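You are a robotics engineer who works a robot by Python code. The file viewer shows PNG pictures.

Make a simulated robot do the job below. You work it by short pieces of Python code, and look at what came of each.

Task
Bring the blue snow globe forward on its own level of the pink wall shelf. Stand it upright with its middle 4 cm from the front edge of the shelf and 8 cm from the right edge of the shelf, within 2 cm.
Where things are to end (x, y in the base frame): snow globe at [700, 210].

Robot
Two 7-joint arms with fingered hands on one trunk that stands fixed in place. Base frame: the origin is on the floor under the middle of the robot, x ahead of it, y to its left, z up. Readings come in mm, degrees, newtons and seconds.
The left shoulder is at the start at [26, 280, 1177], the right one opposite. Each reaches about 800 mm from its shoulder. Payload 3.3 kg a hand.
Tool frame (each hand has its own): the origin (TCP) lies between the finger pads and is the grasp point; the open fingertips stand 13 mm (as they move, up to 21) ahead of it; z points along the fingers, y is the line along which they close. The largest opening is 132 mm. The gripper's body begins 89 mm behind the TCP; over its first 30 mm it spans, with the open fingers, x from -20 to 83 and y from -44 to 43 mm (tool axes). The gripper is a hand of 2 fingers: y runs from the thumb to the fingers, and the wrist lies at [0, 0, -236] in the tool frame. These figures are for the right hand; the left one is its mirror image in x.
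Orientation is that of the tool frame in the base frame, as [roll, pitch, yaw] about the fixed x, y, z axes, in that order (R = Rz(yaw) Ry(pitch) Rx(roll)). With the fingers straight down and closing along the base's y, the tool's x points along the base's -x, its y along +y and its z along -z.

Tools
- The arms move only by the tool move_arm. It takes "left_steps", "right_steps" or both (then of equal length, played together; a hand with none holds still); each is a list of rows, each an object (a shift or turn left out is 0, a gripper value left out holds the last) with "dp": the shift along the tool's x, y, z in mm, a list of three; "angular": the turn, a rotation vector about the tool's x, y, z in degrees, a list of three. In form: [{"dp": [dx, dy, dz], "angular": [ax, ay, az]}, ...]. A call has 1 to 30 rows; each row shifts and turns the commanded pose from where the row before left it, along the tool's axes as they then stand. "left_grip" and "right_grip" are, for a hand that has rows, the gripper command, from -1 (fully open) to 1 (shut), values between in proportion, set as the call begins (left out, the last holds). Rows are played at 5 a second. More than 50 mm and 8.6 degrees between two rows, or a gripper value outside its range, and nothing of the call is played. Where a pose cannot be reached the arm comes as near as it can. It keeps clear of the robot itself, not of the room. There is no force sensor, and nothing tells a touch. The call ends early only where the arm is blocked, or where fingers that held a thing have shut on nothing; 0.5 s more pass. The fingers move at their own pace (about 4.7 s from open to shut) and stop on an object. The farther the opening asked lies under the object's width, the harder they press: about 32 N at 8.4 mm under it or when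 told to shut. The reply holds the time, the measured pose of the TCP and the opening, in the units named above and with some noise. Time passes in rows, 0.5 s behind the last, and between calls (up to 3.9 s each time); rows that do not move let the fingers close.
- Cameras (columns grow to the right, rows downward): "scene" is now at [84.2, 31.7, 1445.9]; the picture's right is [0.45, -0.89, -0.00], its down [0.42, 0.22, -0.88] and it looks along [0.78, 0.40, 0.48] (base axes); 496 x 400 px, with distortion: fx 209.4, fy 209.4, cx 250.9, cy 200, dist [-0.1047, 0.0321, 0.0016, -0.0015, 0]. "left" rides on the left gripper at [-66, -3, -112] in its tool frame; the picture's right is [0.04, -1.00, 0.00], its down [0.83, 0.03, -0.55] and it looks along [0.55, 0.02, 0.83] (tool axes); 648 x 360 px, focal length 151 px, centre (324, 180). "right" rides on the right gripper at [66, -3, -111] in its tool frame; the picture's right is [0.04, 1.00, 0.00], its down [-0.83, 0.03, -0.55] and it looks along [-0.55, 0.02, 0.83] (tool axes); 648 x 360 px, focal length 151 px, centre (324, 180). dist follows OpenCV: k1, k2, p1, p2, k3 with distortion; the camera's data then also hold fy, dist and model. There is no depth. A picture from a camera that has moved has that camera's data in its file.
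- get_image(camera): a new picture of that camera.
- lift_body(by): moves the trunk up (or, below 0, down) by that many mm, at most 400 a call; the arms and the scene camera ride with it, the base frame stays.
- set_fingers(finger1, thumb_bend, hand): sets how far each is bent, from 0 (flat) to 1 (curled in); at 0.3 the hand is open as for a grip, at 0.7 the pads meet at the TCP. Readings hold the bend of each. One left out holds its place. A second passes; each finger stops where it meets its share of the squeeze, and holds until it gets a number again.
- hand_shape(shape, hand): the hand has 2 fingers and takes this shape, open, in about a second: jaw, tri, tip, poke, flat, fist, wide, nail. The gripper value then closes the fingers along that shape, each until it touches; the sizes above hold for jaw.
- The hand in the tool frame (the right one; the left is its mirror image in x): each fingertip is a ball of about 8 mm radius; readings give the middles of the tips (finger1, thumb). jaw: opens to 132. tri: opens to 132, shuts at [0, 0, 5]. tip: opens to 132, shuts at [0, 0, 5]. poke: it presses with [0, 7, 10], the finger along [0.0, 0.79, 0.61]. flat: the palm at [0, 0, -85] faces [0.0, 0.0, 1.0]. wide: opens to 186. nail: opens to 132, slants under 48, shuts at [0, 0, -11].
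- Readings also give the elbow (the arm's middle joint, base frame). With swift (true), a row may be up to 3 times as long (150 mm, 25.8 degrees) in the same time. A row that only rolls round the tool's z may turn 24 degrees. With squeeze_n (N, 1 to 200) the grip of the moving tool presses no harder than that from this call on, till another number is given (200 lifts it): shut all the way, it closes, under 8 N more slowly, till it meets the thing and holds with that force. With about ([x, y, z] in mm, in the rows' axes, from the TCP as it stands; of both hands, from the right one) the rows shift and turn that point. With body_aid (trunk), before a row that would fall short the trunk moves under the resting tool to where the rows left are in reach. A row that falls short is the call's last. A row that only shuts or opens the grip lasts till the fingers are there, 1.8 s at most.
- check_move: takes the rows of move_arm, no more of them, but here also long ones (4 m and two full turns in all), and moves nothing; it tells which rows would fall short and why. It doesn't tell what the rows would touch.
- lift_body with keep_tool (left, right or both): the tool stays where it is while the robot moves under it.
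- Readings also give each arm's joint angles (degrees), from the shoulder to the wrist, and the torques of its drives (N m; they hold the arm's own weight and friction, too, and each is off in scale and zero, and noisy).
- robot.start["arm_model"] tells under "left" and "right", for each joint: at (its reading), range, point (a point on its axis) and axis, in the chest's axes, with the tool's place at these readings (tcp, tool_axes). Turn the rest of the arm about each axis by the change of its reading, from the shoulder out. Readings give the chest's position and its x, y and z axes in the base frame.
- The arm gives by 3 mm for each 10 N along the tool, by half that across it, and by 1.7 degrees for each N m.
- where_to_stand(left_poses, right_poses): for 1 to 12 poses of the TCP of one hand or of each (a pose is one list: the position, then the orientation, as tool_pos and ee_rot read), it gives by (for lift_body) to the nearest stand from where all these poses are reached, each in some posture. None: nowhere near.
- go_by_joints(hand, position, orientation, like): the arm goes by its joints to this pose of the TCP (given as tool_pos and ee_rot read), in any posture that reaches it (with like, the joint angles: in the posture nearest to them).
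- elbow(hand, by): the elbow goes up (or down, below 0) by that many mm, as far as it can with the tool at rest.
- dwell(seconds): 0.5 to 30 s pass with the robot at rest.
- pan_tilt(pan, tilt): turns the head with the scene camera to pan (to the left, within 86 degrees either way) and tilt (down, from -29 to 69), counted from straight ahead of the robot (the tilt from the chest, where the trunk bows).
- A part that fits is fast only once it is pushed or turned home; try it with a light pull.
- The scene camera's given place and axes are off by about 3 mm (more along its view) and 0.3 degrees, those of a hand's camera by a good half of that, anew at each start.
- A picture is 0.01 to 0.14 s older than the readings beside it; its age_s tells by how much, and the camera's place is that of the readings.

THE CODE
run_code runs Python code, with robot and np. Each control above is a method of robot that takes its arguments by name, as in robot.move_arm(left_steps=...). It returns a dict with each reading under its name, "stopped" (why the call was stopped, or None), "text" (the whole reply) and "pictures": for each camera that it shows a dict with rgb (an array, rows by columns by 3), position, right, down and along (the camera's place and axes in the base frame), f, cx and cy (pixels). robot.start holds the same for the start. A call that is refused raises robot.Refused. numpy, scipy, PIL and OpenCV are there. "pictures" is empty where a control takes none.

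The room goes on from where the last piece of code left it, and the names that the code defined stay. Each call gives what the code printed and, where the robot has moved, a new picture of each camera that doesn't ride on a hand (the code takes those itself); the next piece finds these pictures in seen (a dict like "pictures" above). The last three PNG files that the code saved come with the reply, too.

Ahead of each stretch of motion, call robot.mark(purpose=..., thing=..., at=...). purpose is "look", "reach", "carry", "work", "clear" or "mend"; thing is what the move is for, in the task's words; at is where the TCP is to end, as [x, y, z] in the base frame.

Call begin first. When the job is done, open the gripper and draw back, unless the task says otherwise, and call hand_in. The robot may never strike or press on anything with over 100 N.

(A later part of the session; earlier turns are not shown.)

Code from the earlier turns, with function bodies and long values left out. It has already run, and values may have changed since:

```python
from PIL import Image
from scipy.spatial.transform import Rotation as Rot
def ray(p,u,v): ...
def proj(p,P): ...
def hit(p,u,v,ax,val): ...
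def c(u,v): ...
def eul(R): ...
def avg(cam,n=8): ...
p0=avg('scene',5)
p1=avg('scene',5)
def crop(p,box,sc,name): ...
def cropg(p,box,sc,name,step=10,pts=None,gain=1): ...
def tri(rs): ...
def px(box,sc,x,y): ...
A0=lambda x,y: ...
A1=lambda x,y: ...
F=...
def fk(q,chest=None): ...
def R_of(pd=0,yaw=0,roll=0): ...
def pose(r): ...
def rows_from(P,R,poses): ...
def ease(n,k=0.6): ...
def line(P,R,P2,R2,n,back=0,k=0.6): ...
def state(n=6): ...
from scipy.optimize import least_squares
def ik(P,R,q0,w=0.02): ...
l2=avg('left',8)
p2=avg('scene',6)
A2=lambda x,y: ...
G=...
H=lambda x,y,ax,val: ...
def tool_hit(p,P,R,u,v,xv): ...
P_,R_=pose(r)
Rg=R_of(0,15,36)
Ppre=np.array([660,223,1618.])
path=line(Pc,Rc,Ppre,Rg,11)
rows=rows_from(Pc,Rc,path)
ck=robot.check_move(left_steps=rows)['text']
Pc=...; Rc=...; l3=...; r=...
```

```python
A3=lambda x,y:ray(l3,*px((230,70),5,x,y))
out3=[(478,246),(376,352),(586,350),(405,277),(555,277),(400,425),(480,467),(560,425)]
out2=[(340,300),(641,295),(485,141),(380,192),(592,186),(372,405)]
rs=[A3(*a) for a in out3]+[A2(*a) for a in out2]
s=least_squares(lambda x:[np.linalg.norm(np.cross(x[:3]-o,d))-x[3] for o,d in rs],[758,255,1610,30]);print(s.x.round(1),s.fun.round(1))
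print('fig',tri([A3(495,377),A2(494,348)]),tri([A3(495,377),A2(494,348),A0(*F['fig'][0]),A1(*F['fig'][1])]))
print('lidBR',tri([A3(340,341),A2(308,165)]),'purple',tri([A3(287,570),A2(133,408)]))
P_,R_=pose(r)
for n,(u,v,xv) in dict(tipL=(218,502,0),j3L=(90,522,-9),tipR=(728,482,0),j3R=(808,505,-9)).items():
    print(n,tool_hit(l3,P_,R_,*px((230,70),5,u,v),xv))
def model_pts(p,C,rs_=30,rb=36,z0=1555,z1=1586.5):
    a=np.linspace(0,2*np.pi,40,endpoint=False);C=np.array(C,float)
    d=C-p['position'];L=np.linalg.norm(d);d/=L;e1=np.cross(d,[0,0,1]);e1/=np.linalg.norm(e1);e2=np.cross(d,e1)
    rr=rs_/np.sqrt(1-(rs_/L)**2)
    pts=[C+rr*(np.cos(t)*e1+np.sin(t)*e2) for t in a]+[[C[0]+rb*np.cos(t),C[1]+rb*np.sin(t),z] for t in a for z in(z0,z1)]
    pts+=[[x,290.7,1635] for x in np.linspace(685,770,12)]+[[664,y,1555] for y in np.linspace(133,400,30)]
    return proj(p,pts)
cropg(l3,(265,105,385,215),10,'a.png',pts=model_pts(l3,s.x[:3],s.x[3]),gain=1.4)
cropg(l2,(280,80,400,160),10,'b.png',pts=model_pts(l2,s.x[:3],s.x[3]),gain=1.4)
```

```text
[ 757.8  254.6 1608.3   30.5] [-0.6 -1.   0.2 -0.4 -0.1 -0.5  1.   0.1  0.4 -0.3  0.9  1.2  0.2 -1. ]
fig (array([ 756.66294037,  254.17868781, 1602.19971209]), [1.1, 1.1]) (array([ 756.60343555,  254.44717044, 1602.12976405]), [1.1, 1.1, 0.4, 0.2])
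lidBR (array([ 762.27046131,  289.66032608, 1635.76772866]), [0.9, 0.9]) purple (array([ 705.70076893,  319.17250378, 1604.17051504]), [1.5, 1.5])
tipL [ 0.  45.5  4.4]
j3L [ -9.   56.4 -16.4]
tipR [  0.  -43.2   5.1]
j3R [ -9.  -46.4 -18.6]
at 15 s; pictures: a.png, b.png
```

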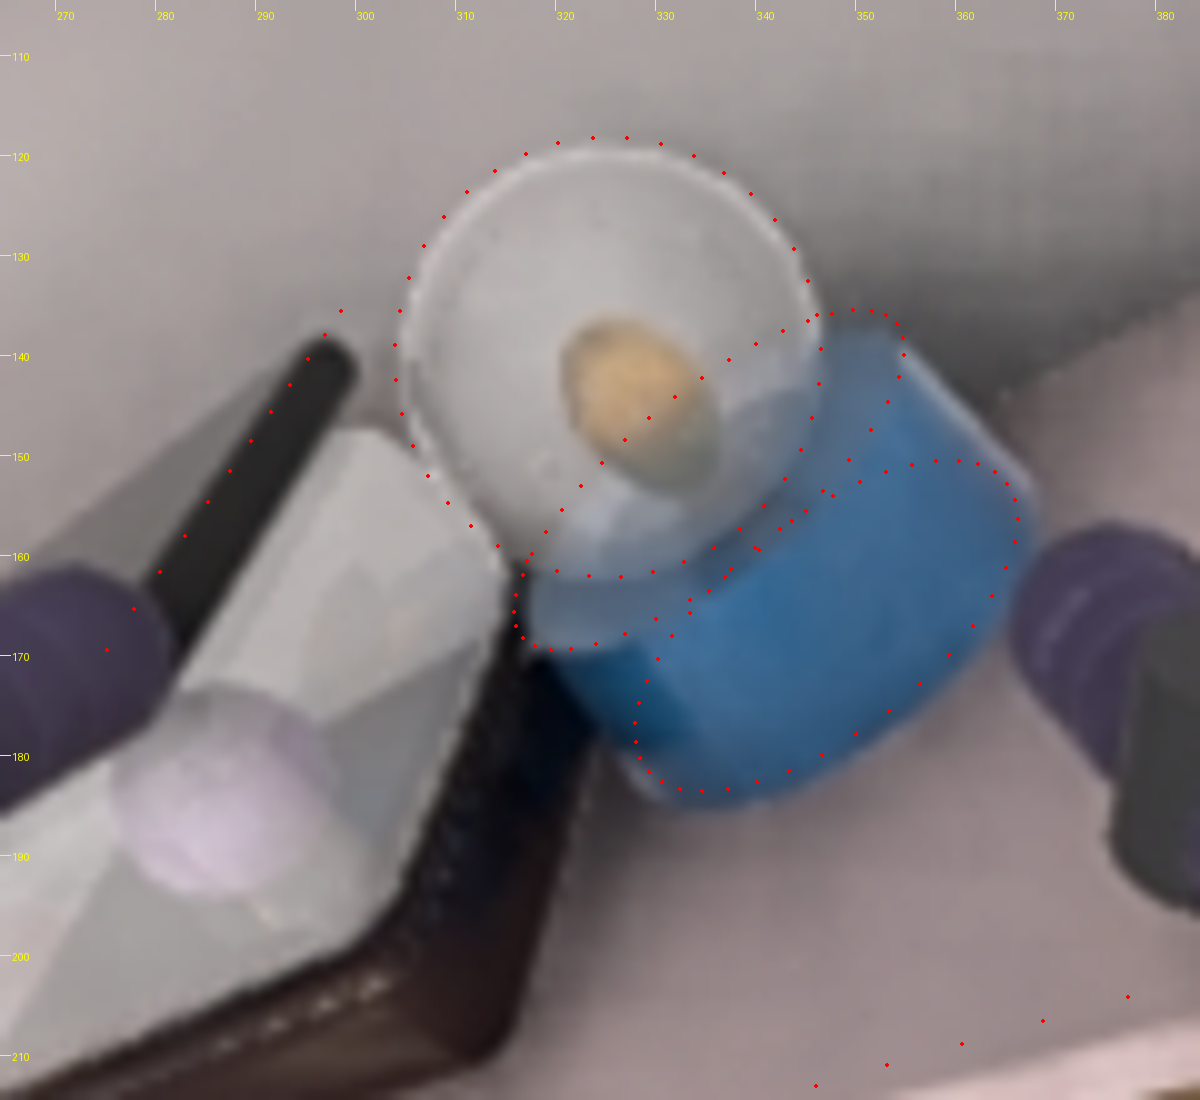

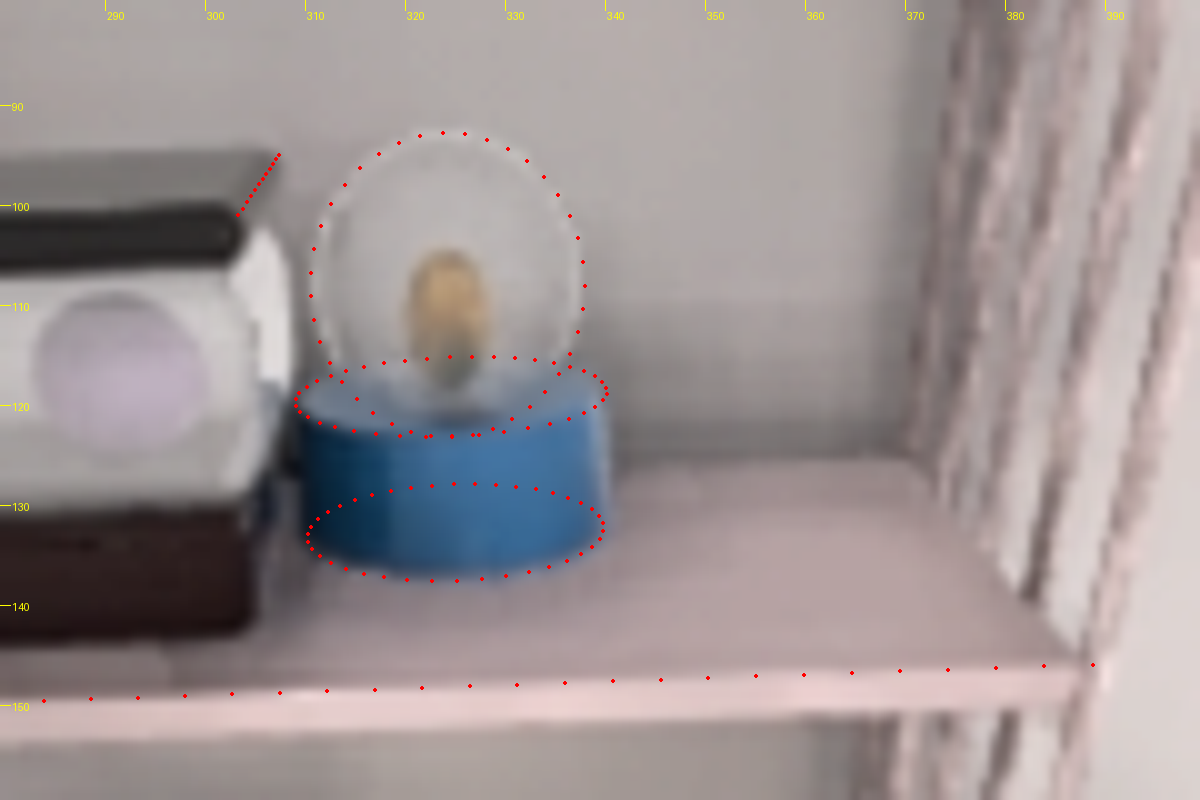

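```python
from scipy.optimize import minimize
C=np.array([756,254,1609.]);RS=30.
def d_box(P):
    lo_=np.array([681,289.7,1555]);hi_=np.array([766,435,1635.5]);return np.linalg.norm(np.maximum(np.maximum(lo_-P,P-hi_),0),axis=-1)
def d_base(P):
    rr=np.linalg.norm(P[...,:2]-C[:2],axis=-1)-35.5;zz=P[...,2]-1586.5
    return np.hypot(np.maximum(rr,0),np.maximum(zz,0))+np.minimum(np.maximum(rr,zz),0)
def fingers(op):
    h=(op-72)/2
    L=[(28,-92,12),(59,-52,13),(55+.55*h,-16.4,10.5),(43.6+h,6.4,8)]
    Rr=[(-28,-92,12),(-59,-52,13),(-48-.75*h,-18.6,10.5),(-44.8-h,3.2,8)]
    out=[]
    for Fg in (L,Rr):
        Fg=np.array(Fg);a=np.vstack([np.linspace(Fg[i],Fg[i+1],9) for i in range(3)])
        out.append((np.c_[np.zeros(len(a)),a[:,:2]],a[:,2]))
    return out
def clear(P,R,op):
    o={}
    for n,(pts,rad) in zip('LR',fingers(op)):
        W=pts@R.T+P
        o[n+'box']=(d_box(W)-rad).min();o[n+'base']=(d_base(W)-rad).min();o[n+'sph']=(np.linalg.norm(W-C,axis=1)-RS-rad).min();o[n+'shelf']=(W[:,2]-rad).min()-1555
        o[n+'tip']=W[-1]
    return o
for pd,yaw in ((0,10),(0,15),(0,20),(0,25),(-4,20),(4,20)):
    def un(x): return x[:3]+C,R_of(pd,yaw,x[3]),x[4]
    cons=[dict(type='eq',fun=lambda x:[np.linalg.norm(clear(*un(x))[k]-C)-38 for k in('Ltip','Rtip')]),
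          dict(type='ineq',fun=lambda x:[clear(*un(x)[:2],x[4]+9)['Lbox']-2.5,clear(*un(x))['Lbox']-2.5,clear(*un(x))['Rbase']-1,clear(*un(x)[:2],x[4]+9)['Rbase']-1])]
    s=minimize(lambda x:-x[4],[-8,-9,8,38,56],constraints=cons,method='SLSQP')
    P,R,op=un(s.x);o=clear(P,R,op);o2=clear(P,R,op+9)
    ang=np.degrees(np.arccos(np.linalg.norm(o['Ltip']-o['Rtip'])/76))
    print(pd,yaw,s.success,P.round(1),s.x[3:].round(1),'offnormal',round(ang,1),'C in tool',(R.T@(C-P)).round(1),{k:np.round(v,1).tolist() for k,v in o2.items()})
    print('   ',robot.check_move(left_steps=rows_from(Pc,Rc,line(Pc,Rc,P,R,6)))['text'].split('\n')[0])
```

```text
0 10 True [ 751.1  247.  1618.6] [35.4 56. ] offnormal 17.5 C in tool [11.3 -0.7  6.1] {'Lbox': 2.6, 'Lbase': 47.3, 'Lsph': 4.3, 'Lshelf': 67.8, 'Ltip': [751.7, 280.3, 1641.8], 'Rbox': 67.3, 'Rbase': 1.0, 'Rsph': 4.3, 'Rshelf': 16.5, 'Rtip': [760.1, 214.4, 1594.7]}
    every row is in reach
0 15 True [ 751.3  246.9 1618.3] [34.8 56.3] offnormal 16.8 C in tool [10.9 -0.7  6.4] {'Lbox': 2.5, 'Lbase': 46.8, 'Lsph': 4.3, 'Lshelf': 67.3, 'Ltip': [748.9, 280.5, 1641.3], 'Rbox': 66.9, 'Rbase': 1.0, 'Rsph': 4.3, 'Rshelf': 16.6, 'Rtip': [763.2, 214.8, 1594.7]}
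    every row is in reach
0 20 True [ 751.3  246.8 1617.9] [34.1 56.6] offnormal 16.0 C in tool [10.3 -0.7  6.9] {'Lbox': 2.5, 'Lbase': 46.0, 'Lsph': 4.3, 'Lshelf': 66.6, 'Ltip': [745.9, 280.4, 1640.5], 'Rbox': 66.2, 'Rbase': 1.0, 'Rsph': 4.3, 'Rshelf': 16.8, 'Rtip': [766.1, 215.5, 1594.6]}
    every row is in reach
0 25 True [ 751.3  246.6 1617.4] [33.2 56.9] offnormal 15.2 C in tool [ 9.6 -0.7  7.4] {'Lbox': 2.5, 'Lbase': 45.2, 'Lsph': 4.4, 'Lshelf': 65.8, 'Ltip': [742.8, 280.1, 1639.7], 'Rbox': 65.4, 'Rbase': 1.0, 'Rsph': 4.3, 'Rshelf': 17.1, 'Rtip': [768.9, 216.4, 1594.6]}
    every row is in reach
-4 20 True [ 751.3  246.6 1617.8] [33.6 56.4] offnormal 16.5 C in tool [10.7 -0.7  6.3] {'Lbox': 2.5, 'Lbase': 46.0, 'Lsph': 4.3, 'Lshelf': 59.9, 'Ltip': [744.4, 279.8, 1640.5], 'Rbox': 66.0, 'Rbase': 1.1, 'Rsph': 4.3, 'Rshelf': 13.6, 'Rtip': [767.6, 215.7, 1595.1]}
    every row is in reach
4 20 True [ 751.6  246.8 1618.3] [34.8 56.5] offnormal 16.1 C in tool [10.3 -0.7  7.3] {'Lbox': 2.5, 'Lbase': 46.3, 'Lsph': 4.3, 'Lshelf': 73.7, 'Ltip': [747.7, 280.7, 1640.8], 'Rbox': 66.5, 'Rbase': 1.0, 'Rsph': 4.3, 'Rshelf': 20.4, 'Rtip': [764.7, 215.2, 1594.4]}
    every row is in reach
at 15 s; pictures: scene
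```

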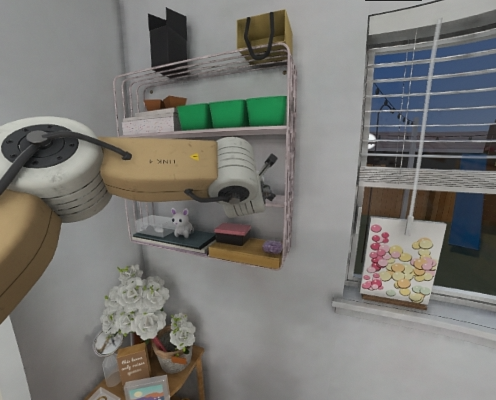

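```python
Rg=R_of(0,18,34.5);Pg=np.array([752.6,247.2,1618.1])
Pm=Pg-25*Rg[:,2]+[0,0,2]
path=line(Pc,Rc,Pm,Rg,7)
for P,R in path+line(Pm,Rg,Pg,Rg,5): print({k:round(v,1) for k,v in clear(P,R,66).items() if k in('Lbox','Lsph','Rbase','Rsph','Rshelf')})
robot.mark(purpose='reach',thing='blue snow globe',at=Pg.tolist())
r=robot.move_arm(left_steps=rows_from(Pc,Rc,path),left_grip=1-2*66/132);print(r['text'])
Pc,Rc=Pm,Rg;print(Pc,eul(Rc))
l4=avg('left',8)
cropg(l4,(250,110,410,240),8,'a.png',pts=model_pts(l4,C,30),gain=1.4)
```

```text
{'Lbox': np.float64(28.8), 'Lsph': np.float64(60.1), 'Rbase': np.float64(56.0), 'Rsph': np.float64(62.2), 'Rshelf': np.float64(15.6)}
{'Lbox': np.float64(23.1), 'Lsph': np.float64(51.3), 'Rbase': np.float64(46.8), 'Rsph': np.float64(53.0), 'Rshelf': np.float64(16.1)}
{'Lbox': np.float64(18.4), 'Lsph': np.float64(41.0), 'Rbase': np.float64(36.1), 'Rsph': np.float64(42.1), 'Rshelf': np.float64(16.7)}
{'Lbox': np.float64(14.5), 'Lsph': np.float64(30.8), 'Rbase': np.float64(25.5), 'Rsph': np.float64(31.2), 'Rshelf': np.float64(17.3)}
{'Lbox': np.float64(12.0), 'Lsph': np.float64(21.9), 'Rbase': np.float64(16.7), 'Rsph': np.float64(21.9), 'Rshelf': np.float64(17.9)}
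{'Lbox': np.float64(10.4), 'Lsph': np.float64(15.6), 'Rbase': np.float64(10.9), 'Rsph': np.float64(15.3), 'Rshelf': np.float64(18.4)}
{'Lbox': np.float64(9.4), 'Lsph': np.float64(12.2), 'Rbase': np.float64(8.1), 'Rsph': np.float64(11.8), 'Rshelf': np.float64(18.7)}
{'Lbox': np.float64(8.4), 'Lsph': np.float64(10.4), 'Rbase': np.float64(6.5), 'Rsph': np.float64(10.1), 'Rshelf': np.float64(18.4)}
{'Lbox': np.float64(6.7), 'Lsph': np.float64(8.0), 'Rbase': np.float64(4.3), 'Rsph': np.float64(7.7), 'Rshelf': np.float64(17.9)}
{'Lbox': np.float64(4.9), 'Lsph': np.float64(6.0), 'Rbase': np.float64(2.5), 'Rsph': np.float64(5.7), 'Rshelf': np.float64(17.4)}
{'Lbox': np.float64(3.3), 'Lsph': np.float64(4.9), 'Rbase': np.float64(1.4), 'Rsph': np.float64(4.7), 'Rshelf': np.float64(17.0)}
{'Lbox': np.float64(2.2), 'Lsph': np.float64(4.6), 'Rbase': np.float64(0.8), 'Rsph': np.float64(4.5), 'Rshelf': np.float64(16.7)}
clock: 16.8
left_tool_pos: [729.2, 238.9, 1619.8]
left_ee_rot: [90.3, 55.4, 108.3]
left_opening: 66.2
left_shape: jaw
left_bend: [0.5, 0.5]
left_fingertips: [[-0.3, 41.2, 6.1], [-0.7, -41.8, 5.2]]
left_joint angles: [126.1, 1.9, -127.4, 50.9, -46.8, -32.2, -151.1]
left_joint torques: [16.93, 1.48, 2.32, -5.4, 0.64, -0.85, 0.0]
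left_elbow: [265.7, 266.0, 1634.7]
right_tool_pos: [357.1, -281.0, 1383.8]
right_ee_rot: [-180.0, -0.1, 180.0]
right_opening: 132.0
right_shape: jaw
right_bend: [0.3, 0.3]
right_fingertips: [[-0.4, 74.1, 4.7], [0.1, -73.9, 5.3]]
right_joint angles: [142.7, 32.8, -119.0, 104.7, -83.1, 41.7, 63.0]
right_joint torques: [15.11, -1.35, 3.34, -4.29, 0.02, -0.25, -0.01]
right_elbow: [187.7, -415.5, 1675.3]
left joints allow a turn about the tool's z of: [30.0, -360.0]
trunk travel left (down, up): [-758.0, 3.0]
chest position: [6.2, -1.6, 1477.1]
chest axes: [[1.0, 0.0, -0.0037], [0.0, 1.0, 0.0009], [0.0037, -0.0009, 1.0]]
head pan, tilt: [20.0, 11.9]
[ 728.82358709  239.47457514 1620.1       ] [90.0, 55.5, 108.0]
at 17 s; pictures: scene, a.png
```

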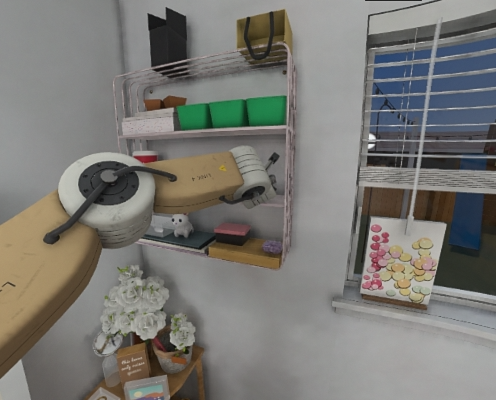

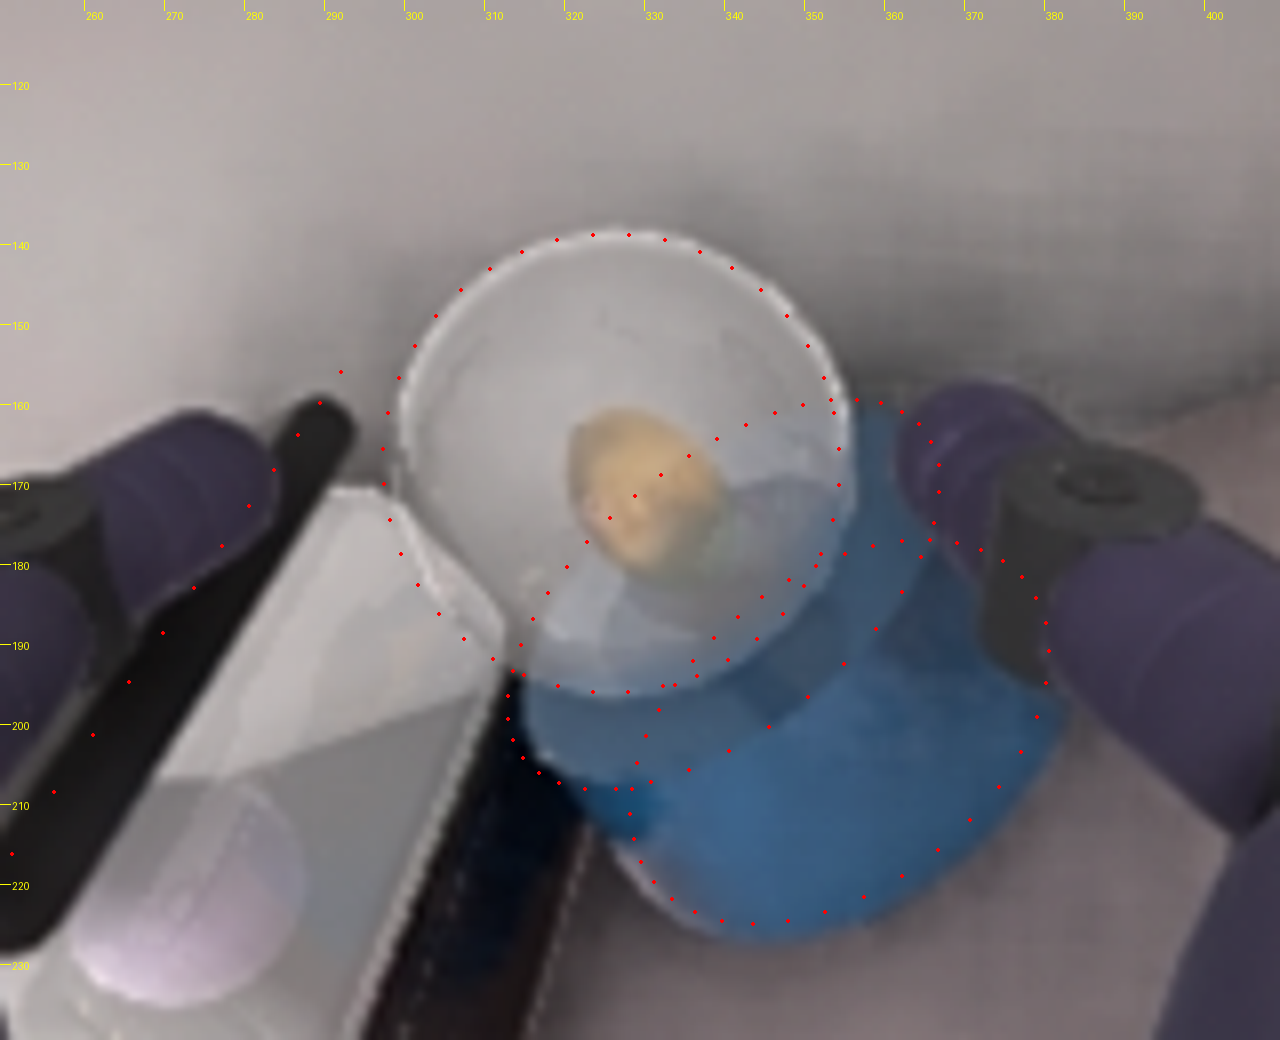

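```python
out4=[(625,229),(397,425),(856,460),(455,295),(795,295),(610,696),(790,625),(700,680),(540,244),(715,244)]
obs=[(l2,[px((280,80),11,*a) for a in out2]),(l3,[px((265,105),10,*a) for a in [(610,146),(402,350),(823,320),(460,208),(762,203),(620,583),(765,515)]]),(l4,[px((250,110),8,*a) for a in out4])]
figs=[(l2,px((280,80),11,494,348)),(l3,px((265,105),10,640,408)),(l4,px((250,110),8,648,498))]
def adj(p,x):
    M=np.array([p['right'],p['down'],p['along']]).T;U,_,V=np.linalg.svd(M);M=U@V
    q=dict(p);M2=M@Rot.from_rotvec(x[3:6],degrees=True).as_matrix();q['position']=p['position']+M@x[:3]
    q['right'],q['down'],q['along']=M2.T;q['cx']=p['cx']+x[6];q['cy']=p['cy']+x[6];return q
P_,R_=pose(r);P_=(P_+Pc)/2
tips=[P_+R_@np.array(t) for t in r['left_fingertips']];tpx=[px((250,110),8,203,482),px((250,110),8,970,452)]
def res(x):
    c,rad,zf,m=x[:3],x[3],x[4],x[5:];o_=[]
    for p,us in obs:
        q=adj(p,m)
        for u in us:
            o,d=ray(q,*u);o_.append((np.linalg.norm(np.cross(c-o,d))-rad)/(np.linalg.norm(c-o)/151*.7))
    for p,u in figs: o_+=list((proj(adj(p,m),[c[0],c[1],zf])[0]-u)/.7)
    for p,u in((p0,px((220,230),12,754,355)),(p1,px((190,155),12,791,323))): o_+=list((proj(p,[c[0],c[1],zf])[0]-u)/1.5)
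    for t,u in zip(tips,tpx): o_+=list((proj(adj(l4,m),t)[0]-u)/.8)
    return np.r_[o_,m[:3]/1.5,m[3:6]/.18,(m[6]+.25)/.3]
s=least_squares(res,np.r_[C,30,1602,np.zeros(7)]);print(s.x.round(2),np.abs(s.fun).max(),np.sqrt(np.diag(np.linalg.inv(s.jac.T@s.jac))).round(2))
mcal=s.x[5:];Cn=s.x[:3]
print('in grasp tool frame',Rg.T@(Cn-Pg))
q4,q3,q2=[adj(a,mcal) for a in(l4,l3,l2)]
print('lid side y',hit(q2,*px((280,80),11,266,260),0,683),hit(q2,*px((280,80),11,308,175),0,765))
print('lid top',[hit(q4,*px((250,110),8,*a),1,291).round(1) for a in((305,398),(140,635),(0,838))],[hit(q3,*px((265,105),10,*a),1,291).round(1) for a in((310,342),(145,575))])
cropg(l4,(250,110,410,240),8,'a.png',pts=np.vstack([model_pts(q4,Cn,s.x[3]),proj(q4,tips)]),gain=1.4)
```

```text
[ 7.57870e+02  2.53390e+02  1.60591e+03  3.06600e+01  1.59959e+03
  1.08000e+00  2.40000e-01  1.62000e+00 -7.00000e-02 -0.00000e+00
 -1.00000e-02 -2.60000e-01] 1.585970462950489 [1.33 0.96 0.73 0.34 0.89 0.61 0.59 1.05 0.15 0.16 0.17 0.28]
in grasp tool frame [12.45361313 -3.39442507  6.92812758]
lid side y [ 683.          288.63987339 1630.1788444 ] [ 765.          288.54744581 1632.66259118]
lid top [array([ 761.8,  291. , 1635.1]), array([ 714.9,  291. , 1635.1]), array([ 686.7,  291. , 1635. ])] [array([ 759.2,  291. , 1633.9]), array([ 699.3,  291. , 1634.2])]
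at 17 s; pictures: a.png
```

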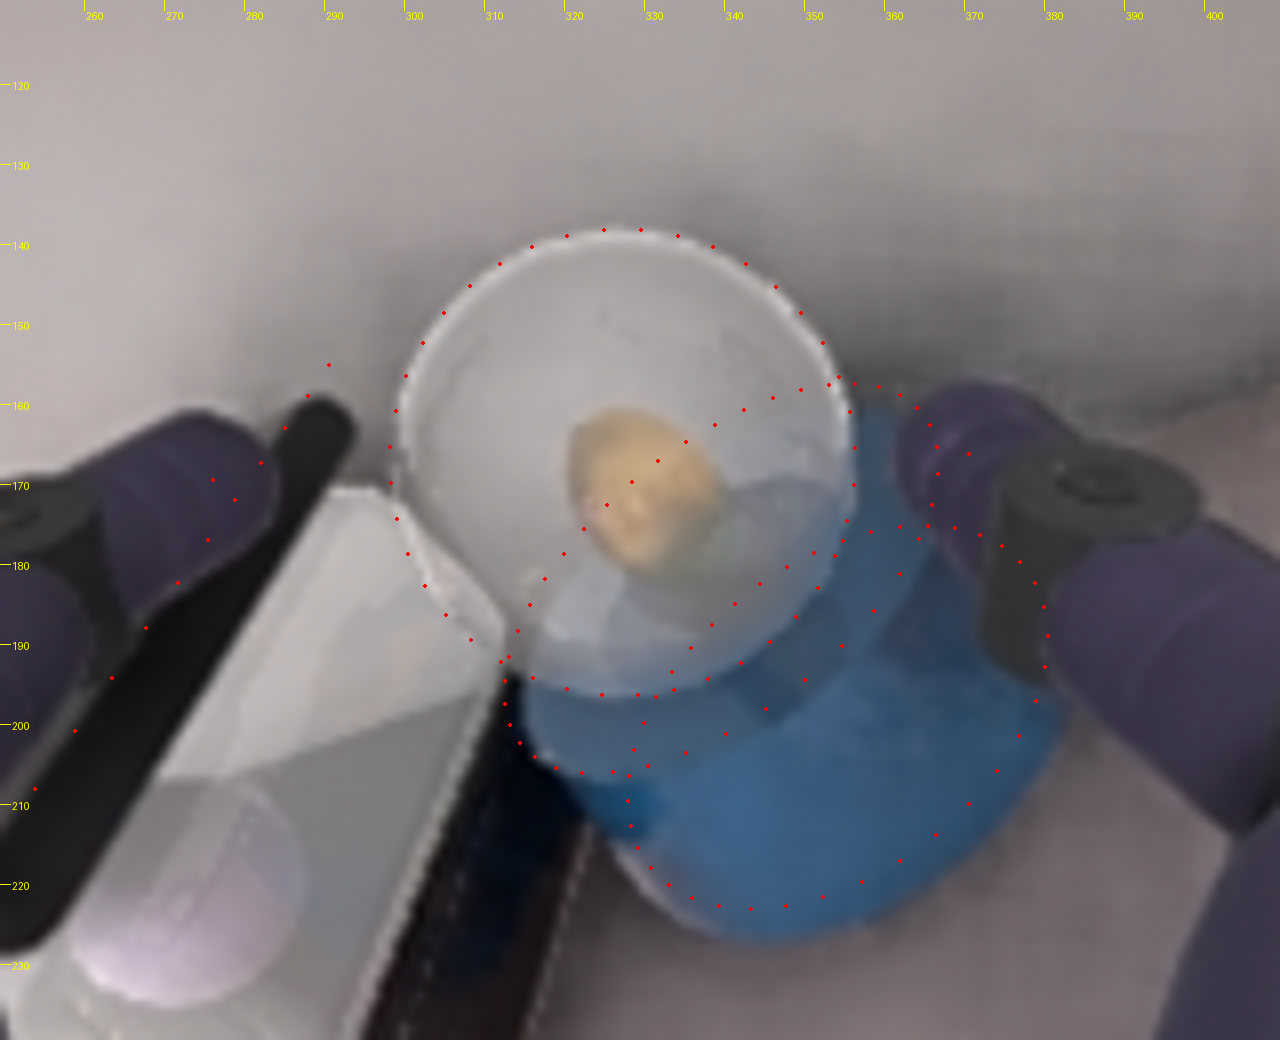

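```python
rim=[(522,705),(545,760),(600,780),(660,780),(730,752),(800,705),(860,640),(900,570),(880,405)]
bot=[(680,915),(760,942),(850,925),(930,875),(1000,815),(1050,755),(1068,715)]
for pts,z0 in((rim,1585),(bot,1553)):
    s2=least_squares(lambda x:[np.linalg.norm(hit(q4,*px((250,110),8,*a),2,x[0])[:2]-Cn[:2])-x[1] for a in pts],[z0,35]);print(s2.x.round(1),s2.fun.round(1))
    if z0==1585: ZB,RB=s2.x
    else: ZS,RB0=s2.x
C=Cn.copy();RS=30.3
def d_box(P):
    lo_=np.array([682,289.3,1555]);hi_=np.array([766,435,1634.8]);return np.linalg.norm(np.maximum(np.maximum(lo_-P,P-hi_),0),axis=-1)
def d_base(P):
    rr=np.linalg.norm(P[...,:2]-C[:2],axis=-1)-RB;zz=P[...,2]-ZB
    return np.hypot(np.maximum(rr,0),np.maximum(zz,0))+np.minimum(np.maximum(rr,zz),0)
for pd,yaw in ((0,18),(0,22),(0,26),(0,30),(-5,26),(-5,30)):
    def un(x): return x[:3]+C,R_of(pd,yaw,x[3]),x[4]
    cons=[dict(type='eq',fun=lambda x:[np.linalg.norm(clear(*un(x))[k]-C)-RS-8 for k in('Ltip','Rtip')]),
          dict(type='ineq',fun=lambda x:[clear(*un(x)[:2],x[4]+6)['Lbox']-1.5,clear(*un(x))['Lbox']-2,clear(*un(x))['Rbase']-.3,clear(*un(x)[:2],x[4]+6)['Rbase']-.3])]
    s=minimize(lambda x:-x[4],[-8,-9,8,38,56],constraints=cons,method='SLSQP')
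    P,R,op=un(s.x);o=clear(P,R,op);o2=clear(P,R,op+6)
    ang=np.degrees(np.arccos(np.linalg.norm(o['Ltip']-o['Rtip'])/2/(RS+8)))
    print(pd,yaw,s.success,P.round(1),s.x[3:].round(1),'offnormal',round(ang,1),'C in tool',(R.T@(C-P)).round(1),{k:np.round(v,1).tolist() for k,v in o2.items()})
    print('   cam corner',(P+R@np.array([-85,-16,-100])).round(),'knuckle',(P+R@np.array([0,-59,-52])).round(),robot.check_move(left_steps=rows_from(Pc,Rc,line(Pc,Rc,P,R,6)))['text'].split('\n')[0])
```

```text
[1583.8   35. ] [-0.1  0.2  0.2  1.2  1.   0.6 -0.8 -2.3 -0. ]
[1552.2   38.8] [-0.5  0.5  0.5 -0.7 -0.5  0.4  0.4]
0 18 True [ 753.2  246.2 1614.8] [35.  57.2] offnormal 15.9 C in tool [10.4 -0.7  6.6] {'Lbox': 1.6, 'Lbase': 45.5, 'Lsph': 2.9, 'Lshelf': 63.9, 'Ltip': [749.4, 278.7, 1637.3], 'Rbox': 65.5, 'Rbase': 0.3, 'Rsph': 2.9, 'Rshelf': 12.9, 'Rtip': [766.5, 215.8, 1591.6]}
   cam corner [ 677.  156. 1675.] knuckle [ 719.  184. 1581.] every row is in reach
0 22 True [ 753.2  246.4 1614.2] [34.  57.6] offnormal 14.8 C in tool [ 9.6 -0.7  6.9] {'Lbox': 1.5, 'Lbase': 44.5, 'Lsph': 2.9, 'Lshelf': 62.9, 'Ltip': [746.9, 279.0, 1636.3], 'Rbox': 65.0, 'Rbase': 0.3, 'Rsph': 2.9, 'Rshelf': 13.2, 'Rtip': [768.8, 216.4, 1591.5]}
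   cam corner [ 683.  153. 1676.] knuckle [ 723.  182. 1581.] every row is in reach
0 26 True [ 753.2  246.5 1613.6] [32.8 58. ] offnormal 13.6 C in tool [ 8.7 -0.7  7.2] {'Lbox': 1.5, 'Lbase': 43.2, 'Lsph': 2.9, 'Lshelf': 61.8, 'Ltip': [744.4, 279.3, 1635.0], 'Rbox': 64.4, 'Rbase': 0.3, 'Rsph': 2.9, 'Rshelf': 13.6, 'Rtip': [771.1, 217.1, 1591.5]}
   cam corner [ 689.  149. 1676.] knuckle [ 728.  179. 1582.] left hand would fall short: row 6 (row 6: joint 7 at its end (1 is at the shoulder); short by 5.0 mm and 1.0 degrees; another posture of the arm reaches the last pose; with body_aid the robot looks for a place from which the rows are in reach)
0 30 True [ 752.8  246.8 1612.6] [31.  58.5] offnormal 12.0 C in tool [ 7.4 -0.7  7.7] {'Lbox': 1.5, 'Lbase': 41.3, 'Lsph': 2.9, 'Lshelf': 60.0, 'Ltip': [741.3, 279.5, 1633.1], 'Rbox': 63.7, 'Rbase': 0.3, 'Rsph': 2.9, 'Rshelf': 14.2, 'Rtip': [773.1, 217.9, 1591.4]}
   cam corner [ 695.  147. 1677.] knuckle [ 733.  177. 1582.] left hand would fall short: row 5 (row 5: joint 7 at its end (1 is at the shoulder); short by 7.0 mm and 2.0 degrees; another posture of the arm reaches the last pose; with body_aid the robot looks for a place from which the rows are in reach)
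-5 26 True [ 752.8  246.3 1613.3] [31.8 57.8] offnormal 14.1 C in tool [ 9.  -0.7  7. ] {'Lbox': 1.5, 'Lbase': 42.8, 'Lsph': 2.9, 'Lshelf': 53.0, 'Ltip': [742.2, 278.4, 1634.6], 'Rbox': 64.2, 'Rbase': 0.5, 'Rsph': 2.9, 'Rshelf': 9.8, 'Rtip': [772.5, 217.4, 1592.2]}
   cam corner [ 684.  148. 1668.] knuckle [ 731.  180. 1578.] every row is in reach
-5 30 True [ 752.3  246.8 1611.9] [29.4 58.5] offnormal 11.7 C in tool [ 7.3 -0.7  7.6] {'Lbox': 1.5, 'Lbase': 40.1, 'Lsph': 2.9, 'Lshelf': 50.6, 'Ltip': [738.9, 279.2, 1632.0], 'Rbox': 63.6, 'Rbase': 0.6, 'Rsph': 2.9, 'Rshelf': 10.5, 'Rtip': [774.4, 218.2, 1592.1]}
   cam corner [ 689.  146. 1669.] knuckle [ 735.  178. 1579.] left hand would fall short: row 6 (row 6: joint 7 at its end (1 is at the shoulder); short by 3.0 mm and 1.0 degrees; another posture of the arm reaches the last pose; with body_aid the robot looks for a place from which the rows are in reach)
at 17 s; pictures: scene
```

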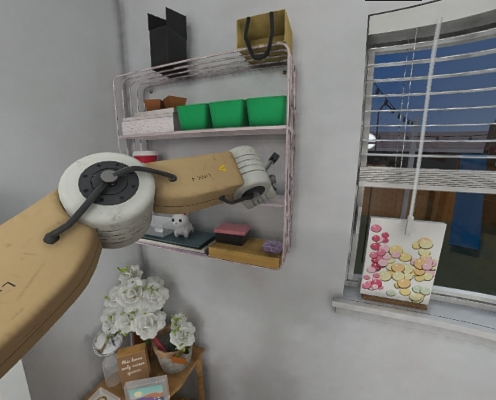

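```python
Rg=R_of(0,19,35);Pg=np.array([754.2,246.4,1615.0])
path=line(Pc,Rc,Pg,Rg,6)
print(robot.check_move(left_steps=rows_from(Pc,Rc,path))['text'])
robot.mark(purpose='reach',thing='blue snow globe',at=Pg.tolist())
r=robot.move_arm(left_steps=rows_from(Pc,Rc,path),left_grip=1-2*63/132)
def show(r): print('\n'.join(l for l in r['text'].split('\n') if not l.startswith(('right','trunk','chest','head'))),r['stopped'])
show(r);Pc,Rc=Pg,Rg
l5=avg('left',8);q5=adj(l5,mcal)
cropg(l5,(250,130,410,260),8,'a.png',pts=model_pts(q5,C,30.5,35,ZS,ZB),gain=1.4)
```

```text
every row is in reach
left fingertips at the last pose, as now bent (base frame): [[749.0, 280.0, 1639.0], [770.0, 216.0, 1591.0]]
clock: 18.9
left_tool_pos: [754.5, 246.0, 1616.2]
left_ee_rot: [90.2, 54.6, 109.3]
left_opening: 62.4
left_shape: jaw
left_bend: [0.51, 0.51]
left_fingertips: [[0.7, 38.6, 4.9], [0.2, -39.8, 3.7]]
left_joint angles: [120.5, -2.5, -129.6, 36.0, -42.1, -26.7, -157.4]
left_joint torques: [17.45, 1.66, 1.74, -5.21, 0.47, -0.87, 0.05]
left_elbow: [280.7, 246.1, 1610.3]
left joints allow a turn about the tool's z of: [30.0, -360.0] None
at 19 s; pictures: scene, a.png
```

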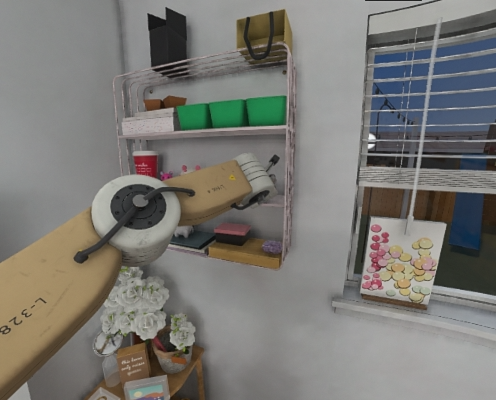

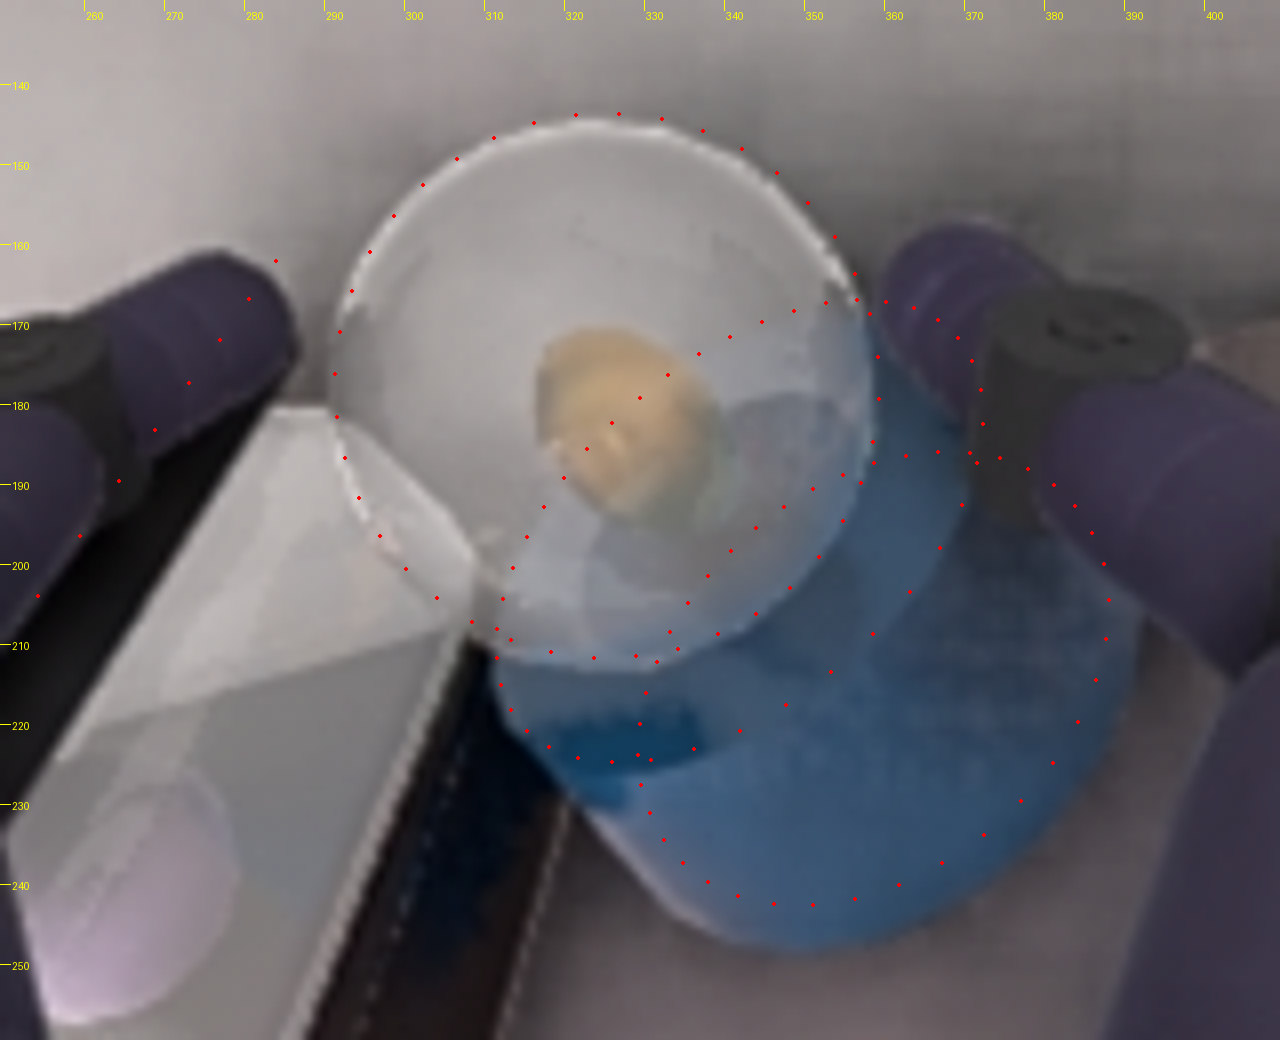

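```python
robot.mark(purpose='reach',thing='blue snow globe',at=Pg.tolist())
r=robot.move_arm(left_steps=[{}],left_grip=1-2*44/132,squeeze_n=14);show(r)
l6=avg('left',8);q6=adj(l6,mcal)
cropg(l6,(250,130,410,260),8,'a.png',pts=model_pts(q6,C,30.5,35,ZS,ZB),gain=1.4)
```

```text
clock: 20.2
left_tool_pos: [754.5, 246.0, 1616.0]
left_ee_rot: [90.3, 54.6, 109.4]
left_opening: 48.1
left_shape: jaw
left_bend: [0.56, 0.55]
left_fingertips: [[-0.5, 30.8, 4.8], [-0.3, -33.2, 4.5]]
left_joint angles: [120.5, -2.5, -129.6, 36.0, -42.1, -26.6, -157.4]
left_joint torques: [17.55, 1.62, 1.69, -5.25, 0.52, -0.86, 0.02]
left_elbow: [280.7, 246.1, 1610.3]
left joints allow a turn about the tool's z of: [30.0, -360.0] None
at 20 s; pictures: scene, a.png
```

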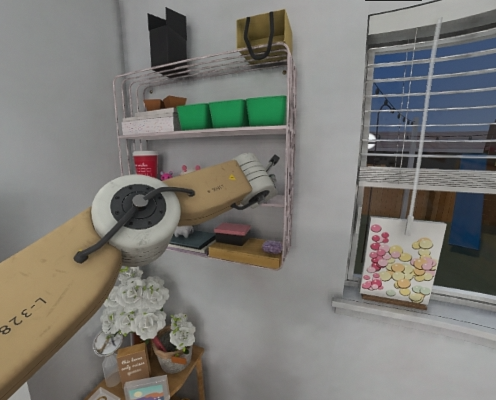

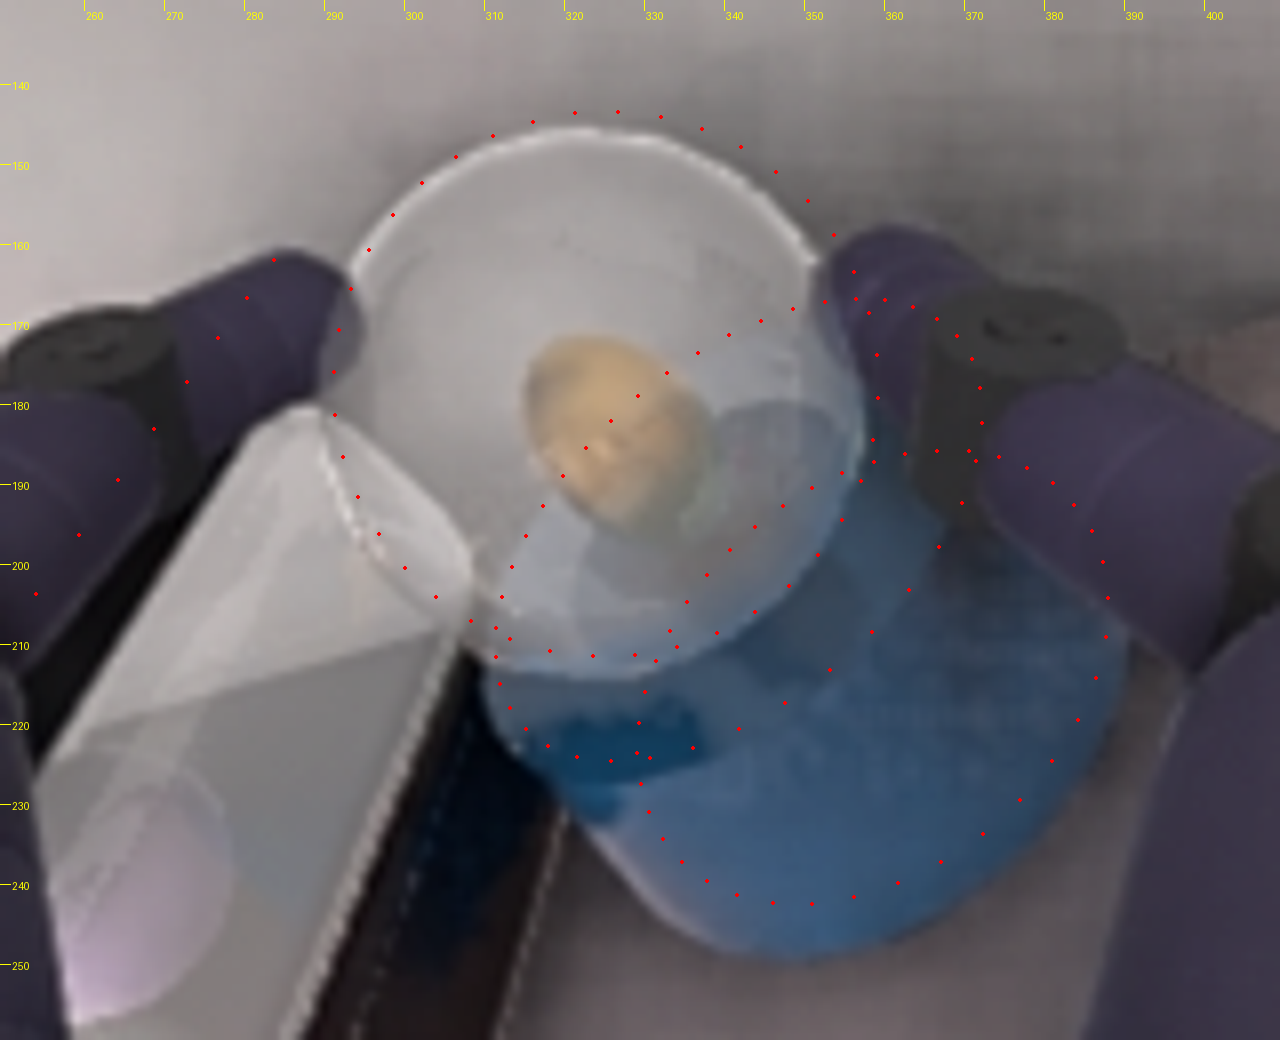

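```python
robot.mark(purpose='carry',thing='blue snow globe',at=[696,203,1615])
P1=Pc+[-5,-11,6]
r=robot.move_arm(left_steps=rows_from(Pc,Rc,line(Pc,Rc,P1,Rc,4)));show(r);Pc=P1
l7=avg('left',8);q7=adj(l7,mcal)
cropg(l7,(250,130,410,260),8,'a.png',pts=model_pts(q6,C,30.5,35,ZS,ZB),gain=1.4)
p7=avg('scene',4);cropg(p7,(190,145,300,225),10,'b.png',gain=1.4)
```

```text
clock: 21.5
left_tool_pos: [749.8, 236.0, 1622.5]
left_ee_rot: [90.3, 54.7, 109.4]
left_opening: 48.0
left_shape: jaw
left_bend: [0.56, 0.55]
left_fingertips: [[-0.5, 30.8, 4.8], [-0.4, -33.0, 4.7]]
left_joint angles: [121.2, -3.7, -128.9, 36.0, -43.9, -26.8, -156.8]
left_joint torques: [18.16, 0.8, 1.75, -6.33, 1.0, -1.2, -0.03]
left_elbow: [274.9, 238.7, 1615.2]
left joints allow a turn about the tool's z of: [30.0, -360.0] None
at 21 s; pictures: scene, a.png, b.png
```

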